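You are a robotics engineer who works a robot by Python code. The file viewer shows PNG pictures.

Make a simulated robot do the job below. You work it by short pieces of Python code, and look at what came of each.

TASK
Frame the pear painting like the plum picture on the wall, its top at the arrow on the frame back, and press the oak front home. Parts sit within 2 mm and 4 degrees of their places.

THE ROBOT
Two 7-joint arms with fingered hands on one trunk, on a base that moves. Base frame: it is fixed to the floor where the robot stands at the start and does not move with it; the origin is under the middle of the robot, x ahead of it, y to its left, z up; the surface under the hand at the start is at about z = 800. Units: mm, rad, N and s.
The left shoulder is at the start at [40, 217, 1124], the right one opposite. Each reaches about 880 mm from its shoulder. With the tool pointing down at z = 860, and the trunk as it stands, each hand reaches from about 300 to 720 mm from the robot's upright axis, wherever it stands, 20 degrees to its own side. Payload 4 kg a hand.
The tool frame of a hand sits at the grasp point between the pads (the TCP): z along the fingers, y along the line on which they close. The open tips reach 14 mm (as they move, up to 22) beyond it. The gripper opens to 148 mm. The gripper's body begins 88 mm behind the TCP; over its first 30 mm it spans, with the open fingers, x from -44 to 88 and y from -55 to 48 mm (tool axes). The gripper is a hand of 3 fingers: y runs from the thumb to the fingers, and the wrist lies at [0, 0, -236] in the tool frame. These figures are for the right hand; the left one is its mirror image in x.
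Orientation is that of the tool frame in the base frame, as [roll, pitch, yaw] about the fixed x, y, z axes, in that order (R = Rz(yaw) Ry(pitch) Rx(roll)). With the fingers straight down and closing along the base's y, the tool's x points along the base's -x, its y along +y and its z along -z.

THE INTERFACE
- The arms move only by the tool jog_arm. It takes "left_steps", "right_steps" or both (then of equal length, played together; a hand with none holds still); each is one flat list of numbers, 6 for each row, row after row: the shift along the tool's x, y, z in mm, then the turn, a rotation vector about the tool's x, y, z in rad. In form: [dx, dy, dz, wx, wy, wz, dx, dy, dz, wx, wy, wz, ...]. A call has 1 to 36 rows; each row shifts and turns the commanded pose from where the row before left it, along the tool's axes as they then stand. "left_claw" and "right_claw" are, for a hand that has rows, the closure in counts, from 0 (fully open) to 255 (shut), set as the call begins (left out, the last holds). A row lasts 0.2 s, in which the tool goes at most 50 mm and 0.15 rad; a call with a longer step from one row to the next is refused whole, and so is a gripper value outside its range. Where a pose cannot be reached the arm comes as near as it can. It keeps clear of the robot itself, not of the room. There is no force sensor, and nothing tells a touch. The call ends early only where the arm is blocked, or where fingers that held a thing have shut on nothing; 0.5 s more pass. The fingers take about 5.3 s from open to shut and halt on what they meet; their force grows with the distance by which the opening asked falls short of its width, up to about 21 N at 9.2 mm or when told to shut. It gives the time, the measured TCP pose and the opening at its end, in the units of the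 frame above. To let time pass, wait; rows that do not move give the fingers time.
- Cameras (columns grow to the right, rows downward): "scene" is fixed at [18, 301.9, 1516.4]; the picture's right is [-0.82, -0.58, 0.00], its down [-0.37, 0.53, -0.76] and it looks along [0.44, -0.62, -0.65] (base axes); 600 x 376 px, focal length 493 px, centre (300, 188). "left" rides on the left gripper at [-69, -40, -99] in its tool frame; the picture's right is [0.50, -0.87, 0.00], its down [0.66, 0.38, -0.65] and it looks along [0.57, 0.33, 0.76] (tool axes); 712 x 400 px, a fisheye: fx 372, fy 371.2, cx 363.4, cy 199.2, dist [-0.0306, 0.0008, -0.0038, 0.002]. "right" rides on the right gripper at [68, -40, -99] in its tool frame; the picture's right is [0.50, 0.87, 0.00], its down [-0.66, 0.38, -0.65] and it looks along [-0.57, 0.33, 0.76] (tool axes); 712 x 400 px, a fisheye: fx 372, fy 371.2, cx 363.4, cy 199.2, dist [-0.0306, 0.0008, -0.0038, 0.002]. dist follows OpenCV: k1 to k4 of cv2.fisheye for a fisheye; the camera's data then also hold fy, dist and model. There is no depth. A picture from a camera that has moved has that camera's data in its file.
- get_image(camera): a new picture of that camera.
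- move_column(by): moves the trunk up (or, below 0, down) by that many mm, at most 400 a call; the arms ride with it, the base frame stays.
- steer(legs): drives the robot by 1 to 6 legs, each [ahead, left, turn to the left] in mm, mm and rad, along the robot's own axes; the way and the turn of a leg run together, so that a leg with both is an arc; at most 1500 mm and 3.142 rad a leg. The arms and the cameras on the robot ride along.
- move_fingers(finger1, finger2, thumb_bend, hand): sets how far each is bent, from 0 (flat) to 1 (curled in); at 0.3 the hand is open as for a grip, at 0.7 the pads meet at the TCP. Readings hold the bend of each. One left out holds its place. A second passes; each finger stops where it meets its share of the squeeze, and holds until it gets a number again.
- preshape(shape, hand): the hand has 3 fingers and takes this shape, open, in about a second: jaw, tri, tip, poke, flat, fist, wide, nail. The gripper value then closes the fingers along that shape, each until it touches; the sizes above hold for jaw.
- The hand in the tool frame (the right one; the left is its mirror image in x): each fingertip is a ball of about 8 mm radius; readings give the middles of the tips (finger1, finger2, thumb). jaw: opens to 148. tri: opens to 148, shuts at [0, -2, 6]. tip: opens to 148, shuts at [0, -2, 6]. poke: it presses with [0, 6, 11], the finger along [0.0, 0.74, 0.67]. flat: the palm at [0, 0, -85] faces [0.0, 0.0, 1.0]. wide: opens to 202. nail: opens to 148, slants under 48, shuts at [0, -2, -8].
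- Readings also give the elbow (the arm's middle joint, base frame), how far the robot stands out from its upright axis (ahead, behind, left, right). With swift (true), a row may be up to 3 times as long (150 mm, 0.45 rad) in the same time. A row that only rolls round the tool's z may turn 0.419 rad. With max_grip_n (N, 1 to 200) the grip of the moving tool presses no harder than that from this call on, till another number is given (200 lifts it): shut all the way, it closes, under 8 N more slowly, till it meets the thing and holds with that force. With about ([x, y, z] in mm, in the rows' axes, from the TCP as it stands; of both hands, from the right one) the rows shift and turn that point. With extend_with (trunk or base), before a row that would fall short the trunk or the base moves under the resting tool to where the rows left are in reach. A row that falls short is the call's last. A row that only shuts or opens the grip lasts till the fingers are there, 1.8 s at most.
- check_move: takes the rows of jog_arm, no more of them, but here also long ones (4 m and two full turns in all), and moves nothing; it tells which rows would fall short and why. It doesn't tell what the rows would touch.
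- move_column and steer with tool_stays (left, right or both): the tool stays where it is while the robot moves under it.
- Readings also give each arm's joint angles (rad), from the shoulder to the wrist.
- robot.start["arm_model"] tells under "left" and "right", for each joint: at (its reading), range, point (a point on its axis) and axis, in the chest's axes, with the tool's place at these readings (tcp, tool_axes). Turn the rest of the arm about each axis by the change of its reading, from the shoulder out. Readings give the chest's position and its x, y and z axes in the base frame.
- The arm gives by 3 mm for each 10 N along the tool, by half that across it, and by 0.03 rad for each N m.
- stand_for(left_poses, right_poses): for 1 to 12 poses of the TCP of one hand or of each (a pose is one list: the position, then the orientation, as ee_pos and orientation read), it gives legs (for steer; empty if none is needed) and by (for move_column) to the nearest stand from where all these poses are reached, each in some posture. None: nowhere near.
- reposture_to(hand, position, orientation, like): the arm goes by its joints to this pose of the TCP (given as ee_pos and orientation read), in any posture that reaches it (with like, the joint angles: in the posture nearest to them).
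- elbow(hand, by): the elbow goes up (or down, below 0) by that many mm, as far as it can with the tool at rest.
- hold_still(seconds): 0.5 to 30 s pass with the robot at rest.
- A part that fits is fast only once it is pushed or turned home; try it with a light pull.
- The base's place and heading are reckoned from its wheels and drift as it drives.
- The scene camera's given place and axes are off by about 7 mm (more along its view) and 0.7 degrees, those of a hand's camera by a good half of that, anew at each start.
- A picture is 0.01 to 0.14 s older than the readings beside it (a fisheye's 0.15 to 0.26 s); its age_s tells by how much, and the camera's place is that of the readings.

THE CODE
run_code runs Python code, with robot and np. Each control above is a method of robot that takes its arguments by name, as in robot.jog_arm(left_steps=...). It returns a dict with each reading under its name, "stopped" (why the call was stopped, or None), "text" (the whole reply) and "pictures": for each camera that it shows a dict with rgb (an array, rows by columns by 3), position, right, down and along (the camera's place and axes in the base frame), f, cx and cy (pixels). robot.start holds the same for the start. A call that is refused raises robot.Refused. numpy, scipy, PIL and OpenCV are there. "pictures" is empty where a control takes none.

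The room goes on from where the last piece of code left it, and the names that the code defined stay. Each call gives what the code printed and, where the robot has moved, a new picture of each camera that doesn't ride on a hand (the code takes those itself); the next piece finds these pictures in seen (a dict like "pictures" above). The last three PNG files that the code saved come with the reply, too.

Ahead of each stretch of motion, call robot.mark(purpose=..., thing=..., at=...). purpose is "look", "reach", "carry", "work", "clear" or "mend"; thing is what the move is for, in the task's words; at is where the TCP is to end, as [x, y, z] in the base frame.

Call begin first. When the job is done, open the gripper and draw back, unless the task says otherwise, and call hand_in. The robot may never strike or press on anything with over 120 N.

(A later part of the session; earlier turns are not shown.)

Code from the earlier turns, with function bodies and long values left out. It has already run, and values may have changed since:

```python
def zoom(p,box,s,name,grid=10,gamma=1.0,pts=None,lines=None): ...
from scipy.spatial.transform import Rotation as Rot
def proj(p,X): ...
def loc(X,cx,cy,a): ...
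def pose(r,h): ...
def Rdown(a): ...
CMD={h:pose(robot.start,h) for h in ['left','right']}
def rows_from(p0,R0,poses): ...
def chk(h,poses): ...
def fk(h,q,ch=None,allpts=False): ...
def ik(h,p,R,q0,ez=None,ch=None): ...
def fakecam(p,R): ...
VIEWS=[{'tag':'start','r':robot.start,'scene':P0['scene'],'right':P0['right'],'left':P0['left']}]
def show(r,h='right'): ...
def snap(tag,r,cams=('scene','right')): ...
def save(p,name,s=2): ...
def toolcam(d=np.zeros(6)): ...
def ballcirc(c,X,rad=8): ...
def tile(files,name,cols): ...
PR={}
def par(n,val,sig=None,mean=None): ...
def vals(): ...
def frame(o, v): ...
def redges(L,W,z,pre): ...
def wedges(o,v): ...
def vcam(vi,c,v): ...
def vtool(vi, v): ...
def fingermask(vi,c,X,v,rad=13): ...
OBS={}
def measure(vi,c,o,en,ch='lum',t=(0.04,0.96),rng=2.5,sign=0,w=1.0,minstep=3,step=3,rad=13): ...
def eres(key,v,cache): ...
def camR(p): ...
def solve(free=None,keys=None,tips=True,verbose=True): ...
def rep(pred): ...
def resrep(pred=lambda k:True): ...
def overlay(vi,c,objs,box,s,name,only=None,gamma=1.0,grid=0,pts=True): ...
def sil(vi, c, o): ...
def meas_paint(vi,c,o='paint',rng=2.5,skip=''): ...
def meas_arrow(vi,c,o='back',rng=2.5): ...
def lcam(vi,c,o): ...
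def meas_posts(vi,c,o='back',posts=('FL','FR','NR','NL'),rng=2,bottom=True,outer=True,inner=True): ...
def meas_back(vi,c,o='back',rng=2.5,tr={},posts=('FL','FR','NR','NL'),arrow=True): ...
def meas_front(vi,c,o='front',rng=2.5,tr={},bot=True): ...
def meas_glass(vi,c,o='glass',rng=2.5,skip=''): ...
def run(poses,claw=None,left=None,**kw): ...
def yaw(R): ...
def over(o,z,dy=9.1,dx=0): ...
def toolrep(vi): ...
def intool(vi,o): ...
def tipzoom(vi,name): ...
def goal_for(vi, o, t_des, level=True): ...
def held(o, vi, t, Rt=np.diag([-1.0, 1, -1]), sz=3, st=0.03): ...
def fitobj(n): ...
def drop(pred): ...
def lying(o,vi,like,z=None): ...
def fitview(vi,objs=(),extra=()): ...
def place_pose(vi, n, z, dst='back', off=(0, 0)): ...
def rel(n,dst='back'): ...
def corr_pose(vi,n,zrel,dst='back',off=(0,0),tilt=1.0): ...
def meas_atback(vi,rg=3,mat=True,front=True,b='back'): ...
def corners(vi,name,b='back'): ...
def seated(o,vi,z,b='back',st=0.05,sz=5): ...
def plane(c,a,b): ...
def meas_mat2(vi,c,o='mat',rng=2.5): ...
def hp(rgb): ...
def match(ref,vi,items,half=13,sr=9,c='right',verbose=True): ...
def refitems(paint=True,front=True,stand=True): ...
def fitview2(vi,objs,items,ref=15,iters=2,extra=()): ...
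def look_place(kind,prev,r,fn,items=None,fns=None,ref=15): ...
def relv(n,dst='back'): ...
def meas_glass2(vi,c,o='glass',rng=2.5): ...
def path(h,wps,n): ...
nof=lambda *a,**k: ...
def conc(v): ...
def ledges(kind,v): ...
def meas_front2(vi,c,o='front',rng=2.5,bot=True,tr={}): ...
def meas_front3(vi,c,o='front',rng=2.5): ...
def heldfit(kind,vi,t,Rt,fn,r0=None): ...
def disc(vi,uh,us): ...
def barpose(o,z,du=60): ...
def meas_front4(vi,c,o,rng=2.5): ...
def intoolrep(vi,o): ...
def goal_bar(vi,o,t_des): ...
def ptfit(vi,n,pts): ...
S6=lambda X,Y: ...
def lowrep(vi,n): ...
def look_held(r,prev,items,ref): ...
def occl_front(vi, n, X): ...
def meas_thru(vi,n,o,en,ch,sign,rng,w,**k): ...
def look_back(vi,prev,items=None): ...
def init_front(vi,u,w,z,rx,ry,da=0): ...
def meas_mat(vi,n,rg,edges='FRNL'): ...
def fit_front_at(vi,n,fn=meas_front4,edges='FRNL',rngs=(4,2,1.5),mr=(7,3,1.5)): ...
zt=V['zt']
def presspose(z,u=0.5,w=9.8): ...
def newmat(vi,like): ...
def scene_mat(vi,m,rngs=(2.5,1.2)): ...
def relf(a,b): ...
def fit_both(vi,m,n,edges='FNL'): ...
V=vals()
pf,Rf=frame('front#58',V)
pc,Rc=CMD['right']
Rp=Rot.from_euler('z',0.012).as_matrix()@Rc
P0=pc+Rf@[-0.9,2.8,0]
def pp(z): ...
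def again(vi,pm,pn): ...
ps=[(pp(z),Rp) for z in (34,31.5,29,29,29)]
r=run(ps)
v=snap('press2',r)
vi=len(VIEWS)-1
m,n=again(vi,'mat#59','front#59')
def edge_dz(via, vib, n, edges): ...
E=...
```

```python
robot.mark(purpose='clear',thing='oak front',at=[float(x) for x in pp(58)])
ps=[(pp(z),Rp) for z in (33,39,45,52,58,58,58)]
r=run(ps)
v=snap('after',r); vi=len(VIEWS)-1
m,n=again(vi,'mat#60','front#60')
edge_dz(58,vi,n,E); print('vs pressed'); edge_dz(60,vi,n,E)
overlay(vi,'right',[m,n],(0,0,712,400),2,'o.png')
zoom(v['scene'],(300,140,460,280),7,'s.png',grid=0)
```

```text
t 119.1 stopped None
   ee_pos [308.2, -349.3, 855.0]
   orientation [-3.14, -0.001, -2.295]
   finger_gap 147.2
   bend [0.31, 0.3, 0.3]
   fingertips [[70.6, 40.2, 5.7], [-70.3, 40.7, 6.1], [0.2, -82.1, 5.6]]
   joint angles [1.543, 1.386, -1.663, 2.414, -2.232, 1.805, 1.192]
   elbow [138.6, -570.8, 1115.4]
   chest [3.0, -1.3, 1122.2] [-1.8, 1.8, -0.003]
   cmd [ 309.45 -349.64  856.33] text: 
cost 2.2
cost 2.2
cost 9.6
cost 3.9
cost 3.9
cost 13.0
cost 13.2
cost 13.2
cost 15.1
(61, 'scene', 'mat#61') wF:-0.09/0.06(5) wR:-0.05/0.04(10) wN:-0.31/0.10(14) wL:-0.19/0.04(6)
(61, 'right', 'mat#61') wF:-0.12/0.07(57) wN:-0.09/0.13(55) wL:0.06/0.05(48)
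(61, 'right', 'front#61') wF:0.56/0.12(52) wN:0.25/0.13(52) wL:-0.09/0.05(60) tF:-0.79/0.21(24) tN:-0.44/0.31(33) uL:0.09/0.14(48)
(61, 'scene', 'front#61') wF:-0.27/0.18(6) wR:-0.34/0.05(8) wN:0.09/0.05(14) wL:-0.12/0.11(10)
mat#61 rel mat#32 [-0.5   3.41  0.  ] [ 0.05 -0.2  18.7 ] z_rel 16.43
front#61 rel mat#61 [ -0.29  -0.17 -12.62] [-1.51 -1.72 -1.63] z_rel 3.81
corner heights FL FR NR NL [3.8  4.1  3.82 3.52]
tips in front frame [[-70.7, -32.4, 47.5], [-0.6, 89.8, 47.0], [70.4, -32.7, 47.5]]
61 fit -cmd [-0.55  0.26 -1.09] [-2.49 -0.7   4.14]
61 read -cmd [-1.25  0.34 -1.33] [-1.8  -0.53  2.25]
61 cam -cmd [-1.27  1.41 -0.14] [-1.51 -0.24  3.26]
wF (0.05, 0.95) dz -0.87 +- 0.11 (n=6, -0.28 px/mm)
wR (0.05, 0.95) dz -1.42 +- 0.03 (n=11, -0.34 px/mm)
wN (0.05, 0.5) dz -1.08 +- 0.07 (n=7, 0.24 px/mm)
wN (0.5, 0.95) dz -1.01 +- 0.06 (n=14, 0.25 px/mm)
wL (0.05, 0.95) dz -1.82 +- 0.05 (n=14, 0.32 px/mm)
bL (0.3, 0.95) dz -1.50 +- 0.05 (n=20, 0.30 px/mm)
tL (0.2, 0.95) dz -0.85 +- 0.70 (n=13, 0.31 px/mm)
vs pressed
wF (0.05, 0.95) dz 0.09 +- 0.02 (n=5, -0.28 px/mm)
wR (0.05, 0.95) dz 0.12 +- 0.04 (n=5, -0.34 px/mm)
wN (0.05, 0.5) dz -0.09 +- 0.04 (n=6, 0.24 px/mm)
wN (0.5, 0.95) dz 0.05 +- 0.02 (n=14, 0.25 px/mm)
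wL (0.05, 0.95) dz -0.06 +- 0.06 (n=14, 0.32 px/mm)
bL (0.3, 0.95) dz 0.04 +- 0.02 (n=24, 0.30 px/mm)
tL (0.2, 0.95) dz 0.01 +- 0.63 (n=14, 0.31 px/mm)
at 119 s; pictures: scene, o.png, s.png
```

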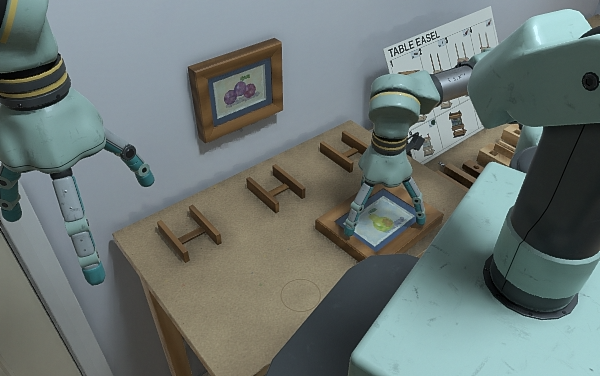

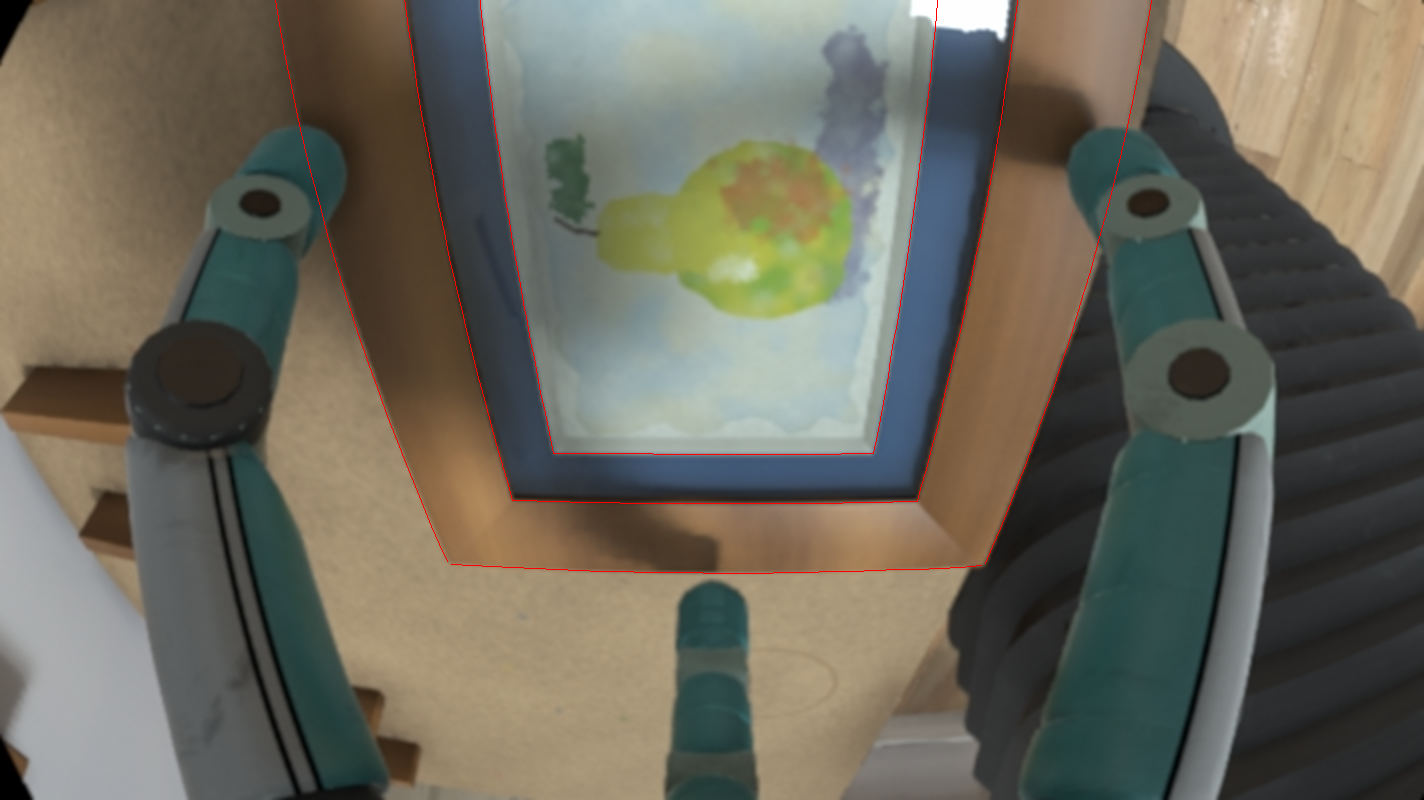

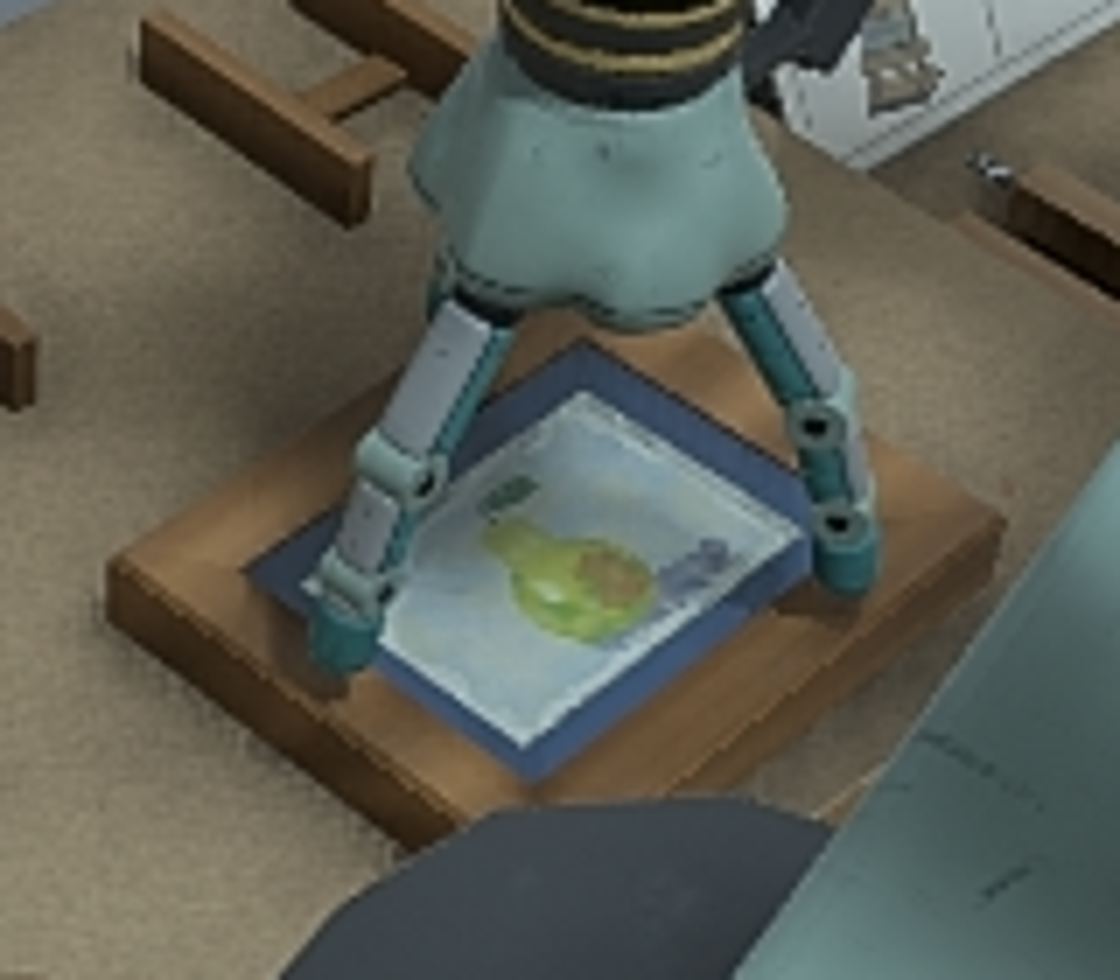

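```python
pe=pp(190)+[25,10,0]
ps=path('right',[(pe,Rp)],8)
chk('right',ps)
robot.mark(purpose='clear',thing='framed pear painting',at=[float(x) for x in pe])
r=run(ps+ps[-1:],claw=0)
v=snap('final',r); vi=len(VIEWS)-1
edge_dz(61,vi,'front#61',E)
save(v['right'],'r.png'); zoom(v['scene'],(170,20,470,280),4,'s.png',grid=0); save(VIEWS[0]['scene'],'s0.png')
```

```text
every row is in reach
right fingertips at the last pose, as now bent (base frame): [[257.0, -365.0, 981.0], [350.0, -260.0, 981.0], [395.0, -394.0, 982.0]]
t 121.1 stopped None
   ee_pos [332.8, -339.5, 986.0]
   orientation [-3.14, -0.001, -2.295]
   finger_gap 201.7
   bend [0.05, 0.05, 0.0]
   fingertips [[94.4, 54.6, -12.4], [-95.2, 55.0, -12.3], [-0.8, -109.0, -14.5]]
   joint angles [1.838, 1.279, -1.487, 2.297, -2.072, 2.211, 0.99]
   elbow [167.1, -556.5, 1162.1]
   chest [3.2, -1.2, 1122.2] [-1.8, 1.8, -0.003]
   cmd [ 334.45 -339.64  988.33] text: 
wF (0.05, 0.95) dz -0.40 +- 0.07 (n=7, -0.28 px/mm)
wR (0.05, 0.95) dz 0.01 +- 0.02 (n=11, -0.34 px/mm)
wN (0.05, 0.5) dz 0.04 +- 0.04 (n=7, 0.24 px/mm)
wN (0.5, 0.95) dz 0.04 +- 0.04 (n=14, 0.25 px/mm)
wL (0.05, 0.95) dz 0.15 +- 0.05 (n=14, 0.32 px/mm)
bL (0.3, 0.95) dz 0.00 +- 0.01 (n=24, 0.30 px/mm)
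tL (0.2, 0.95) dz 0.23 +- 0.65 (n=14, 0.31 px/mm)
at 121 s; pictures: scene, r.png, s.png, s0.png
```

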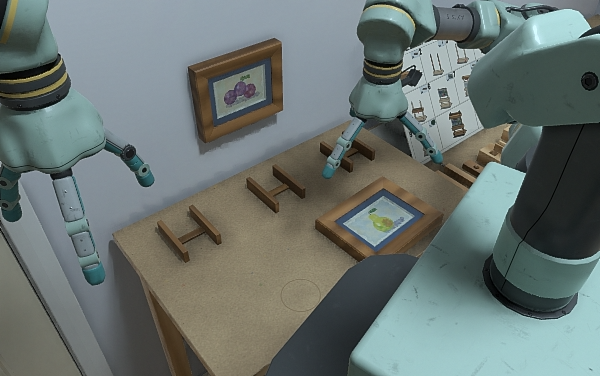

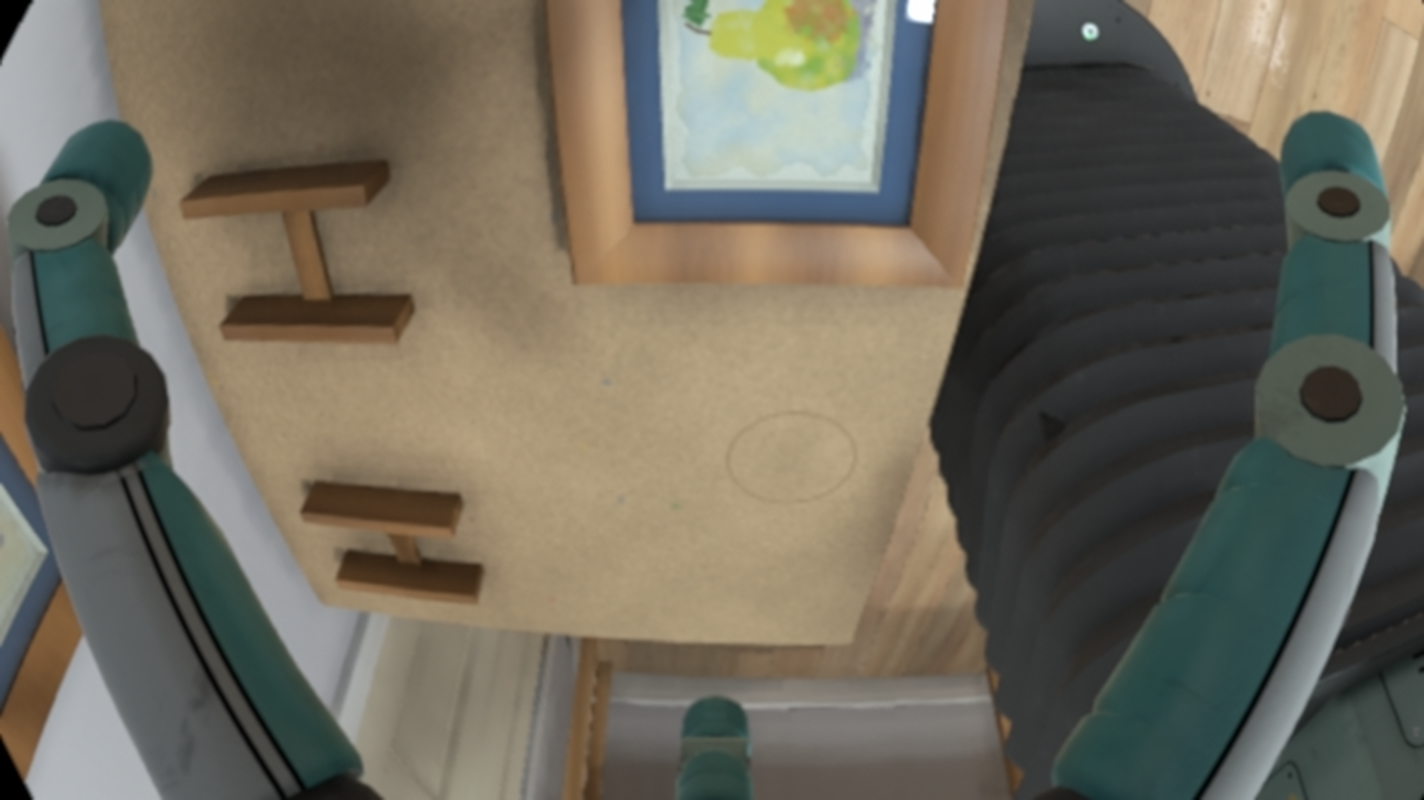

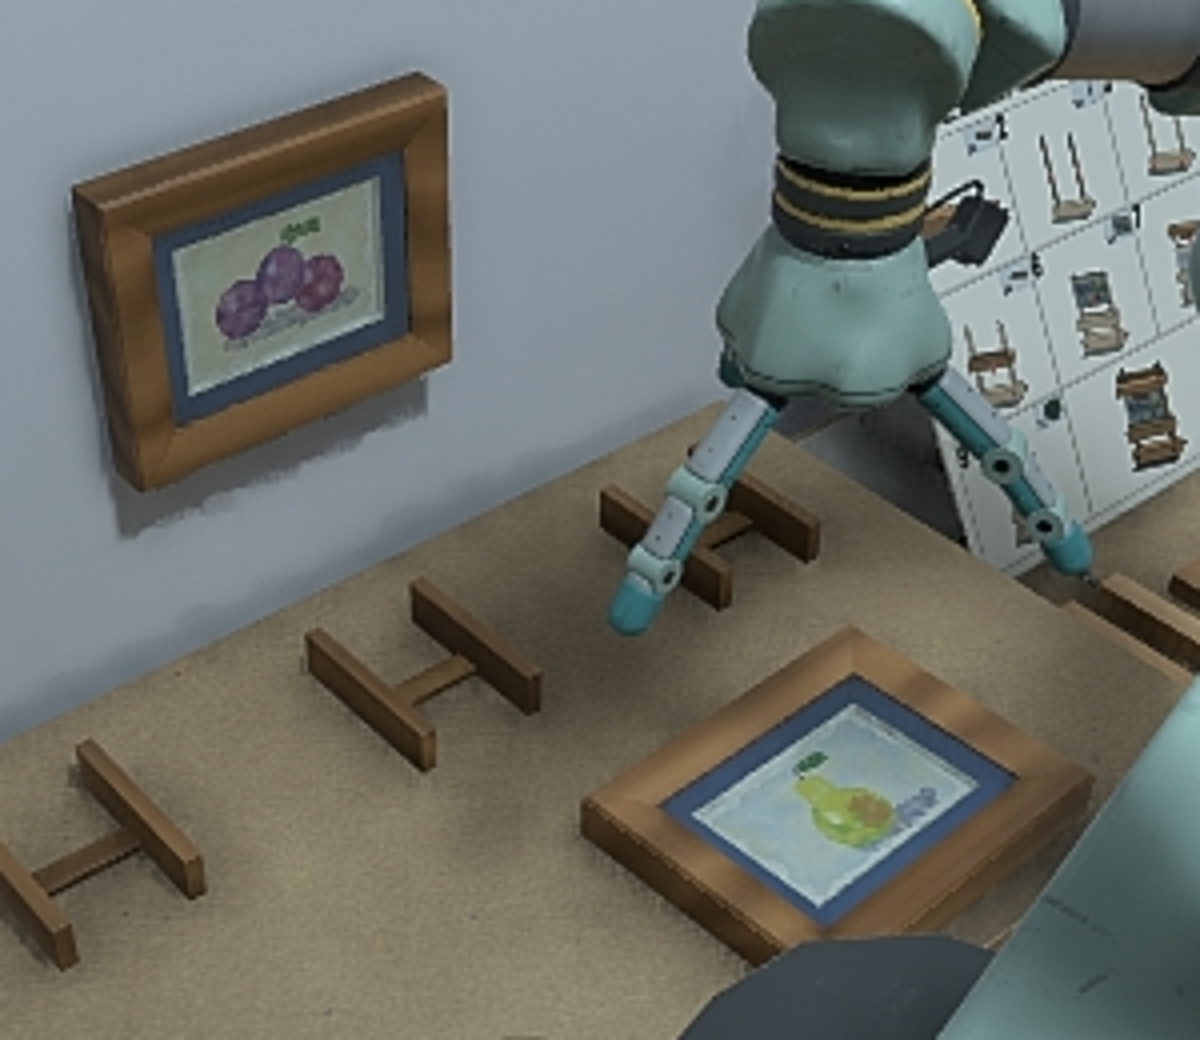

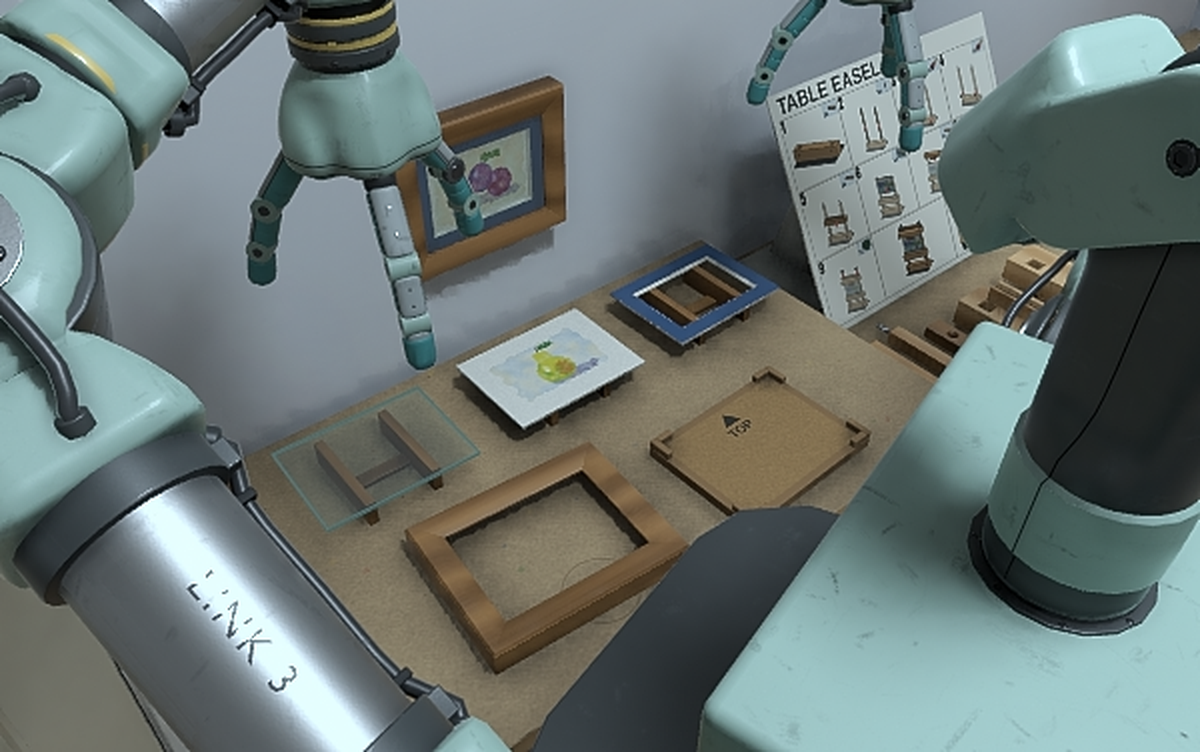

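Request:
hand_in()

```text
Handed in.
```

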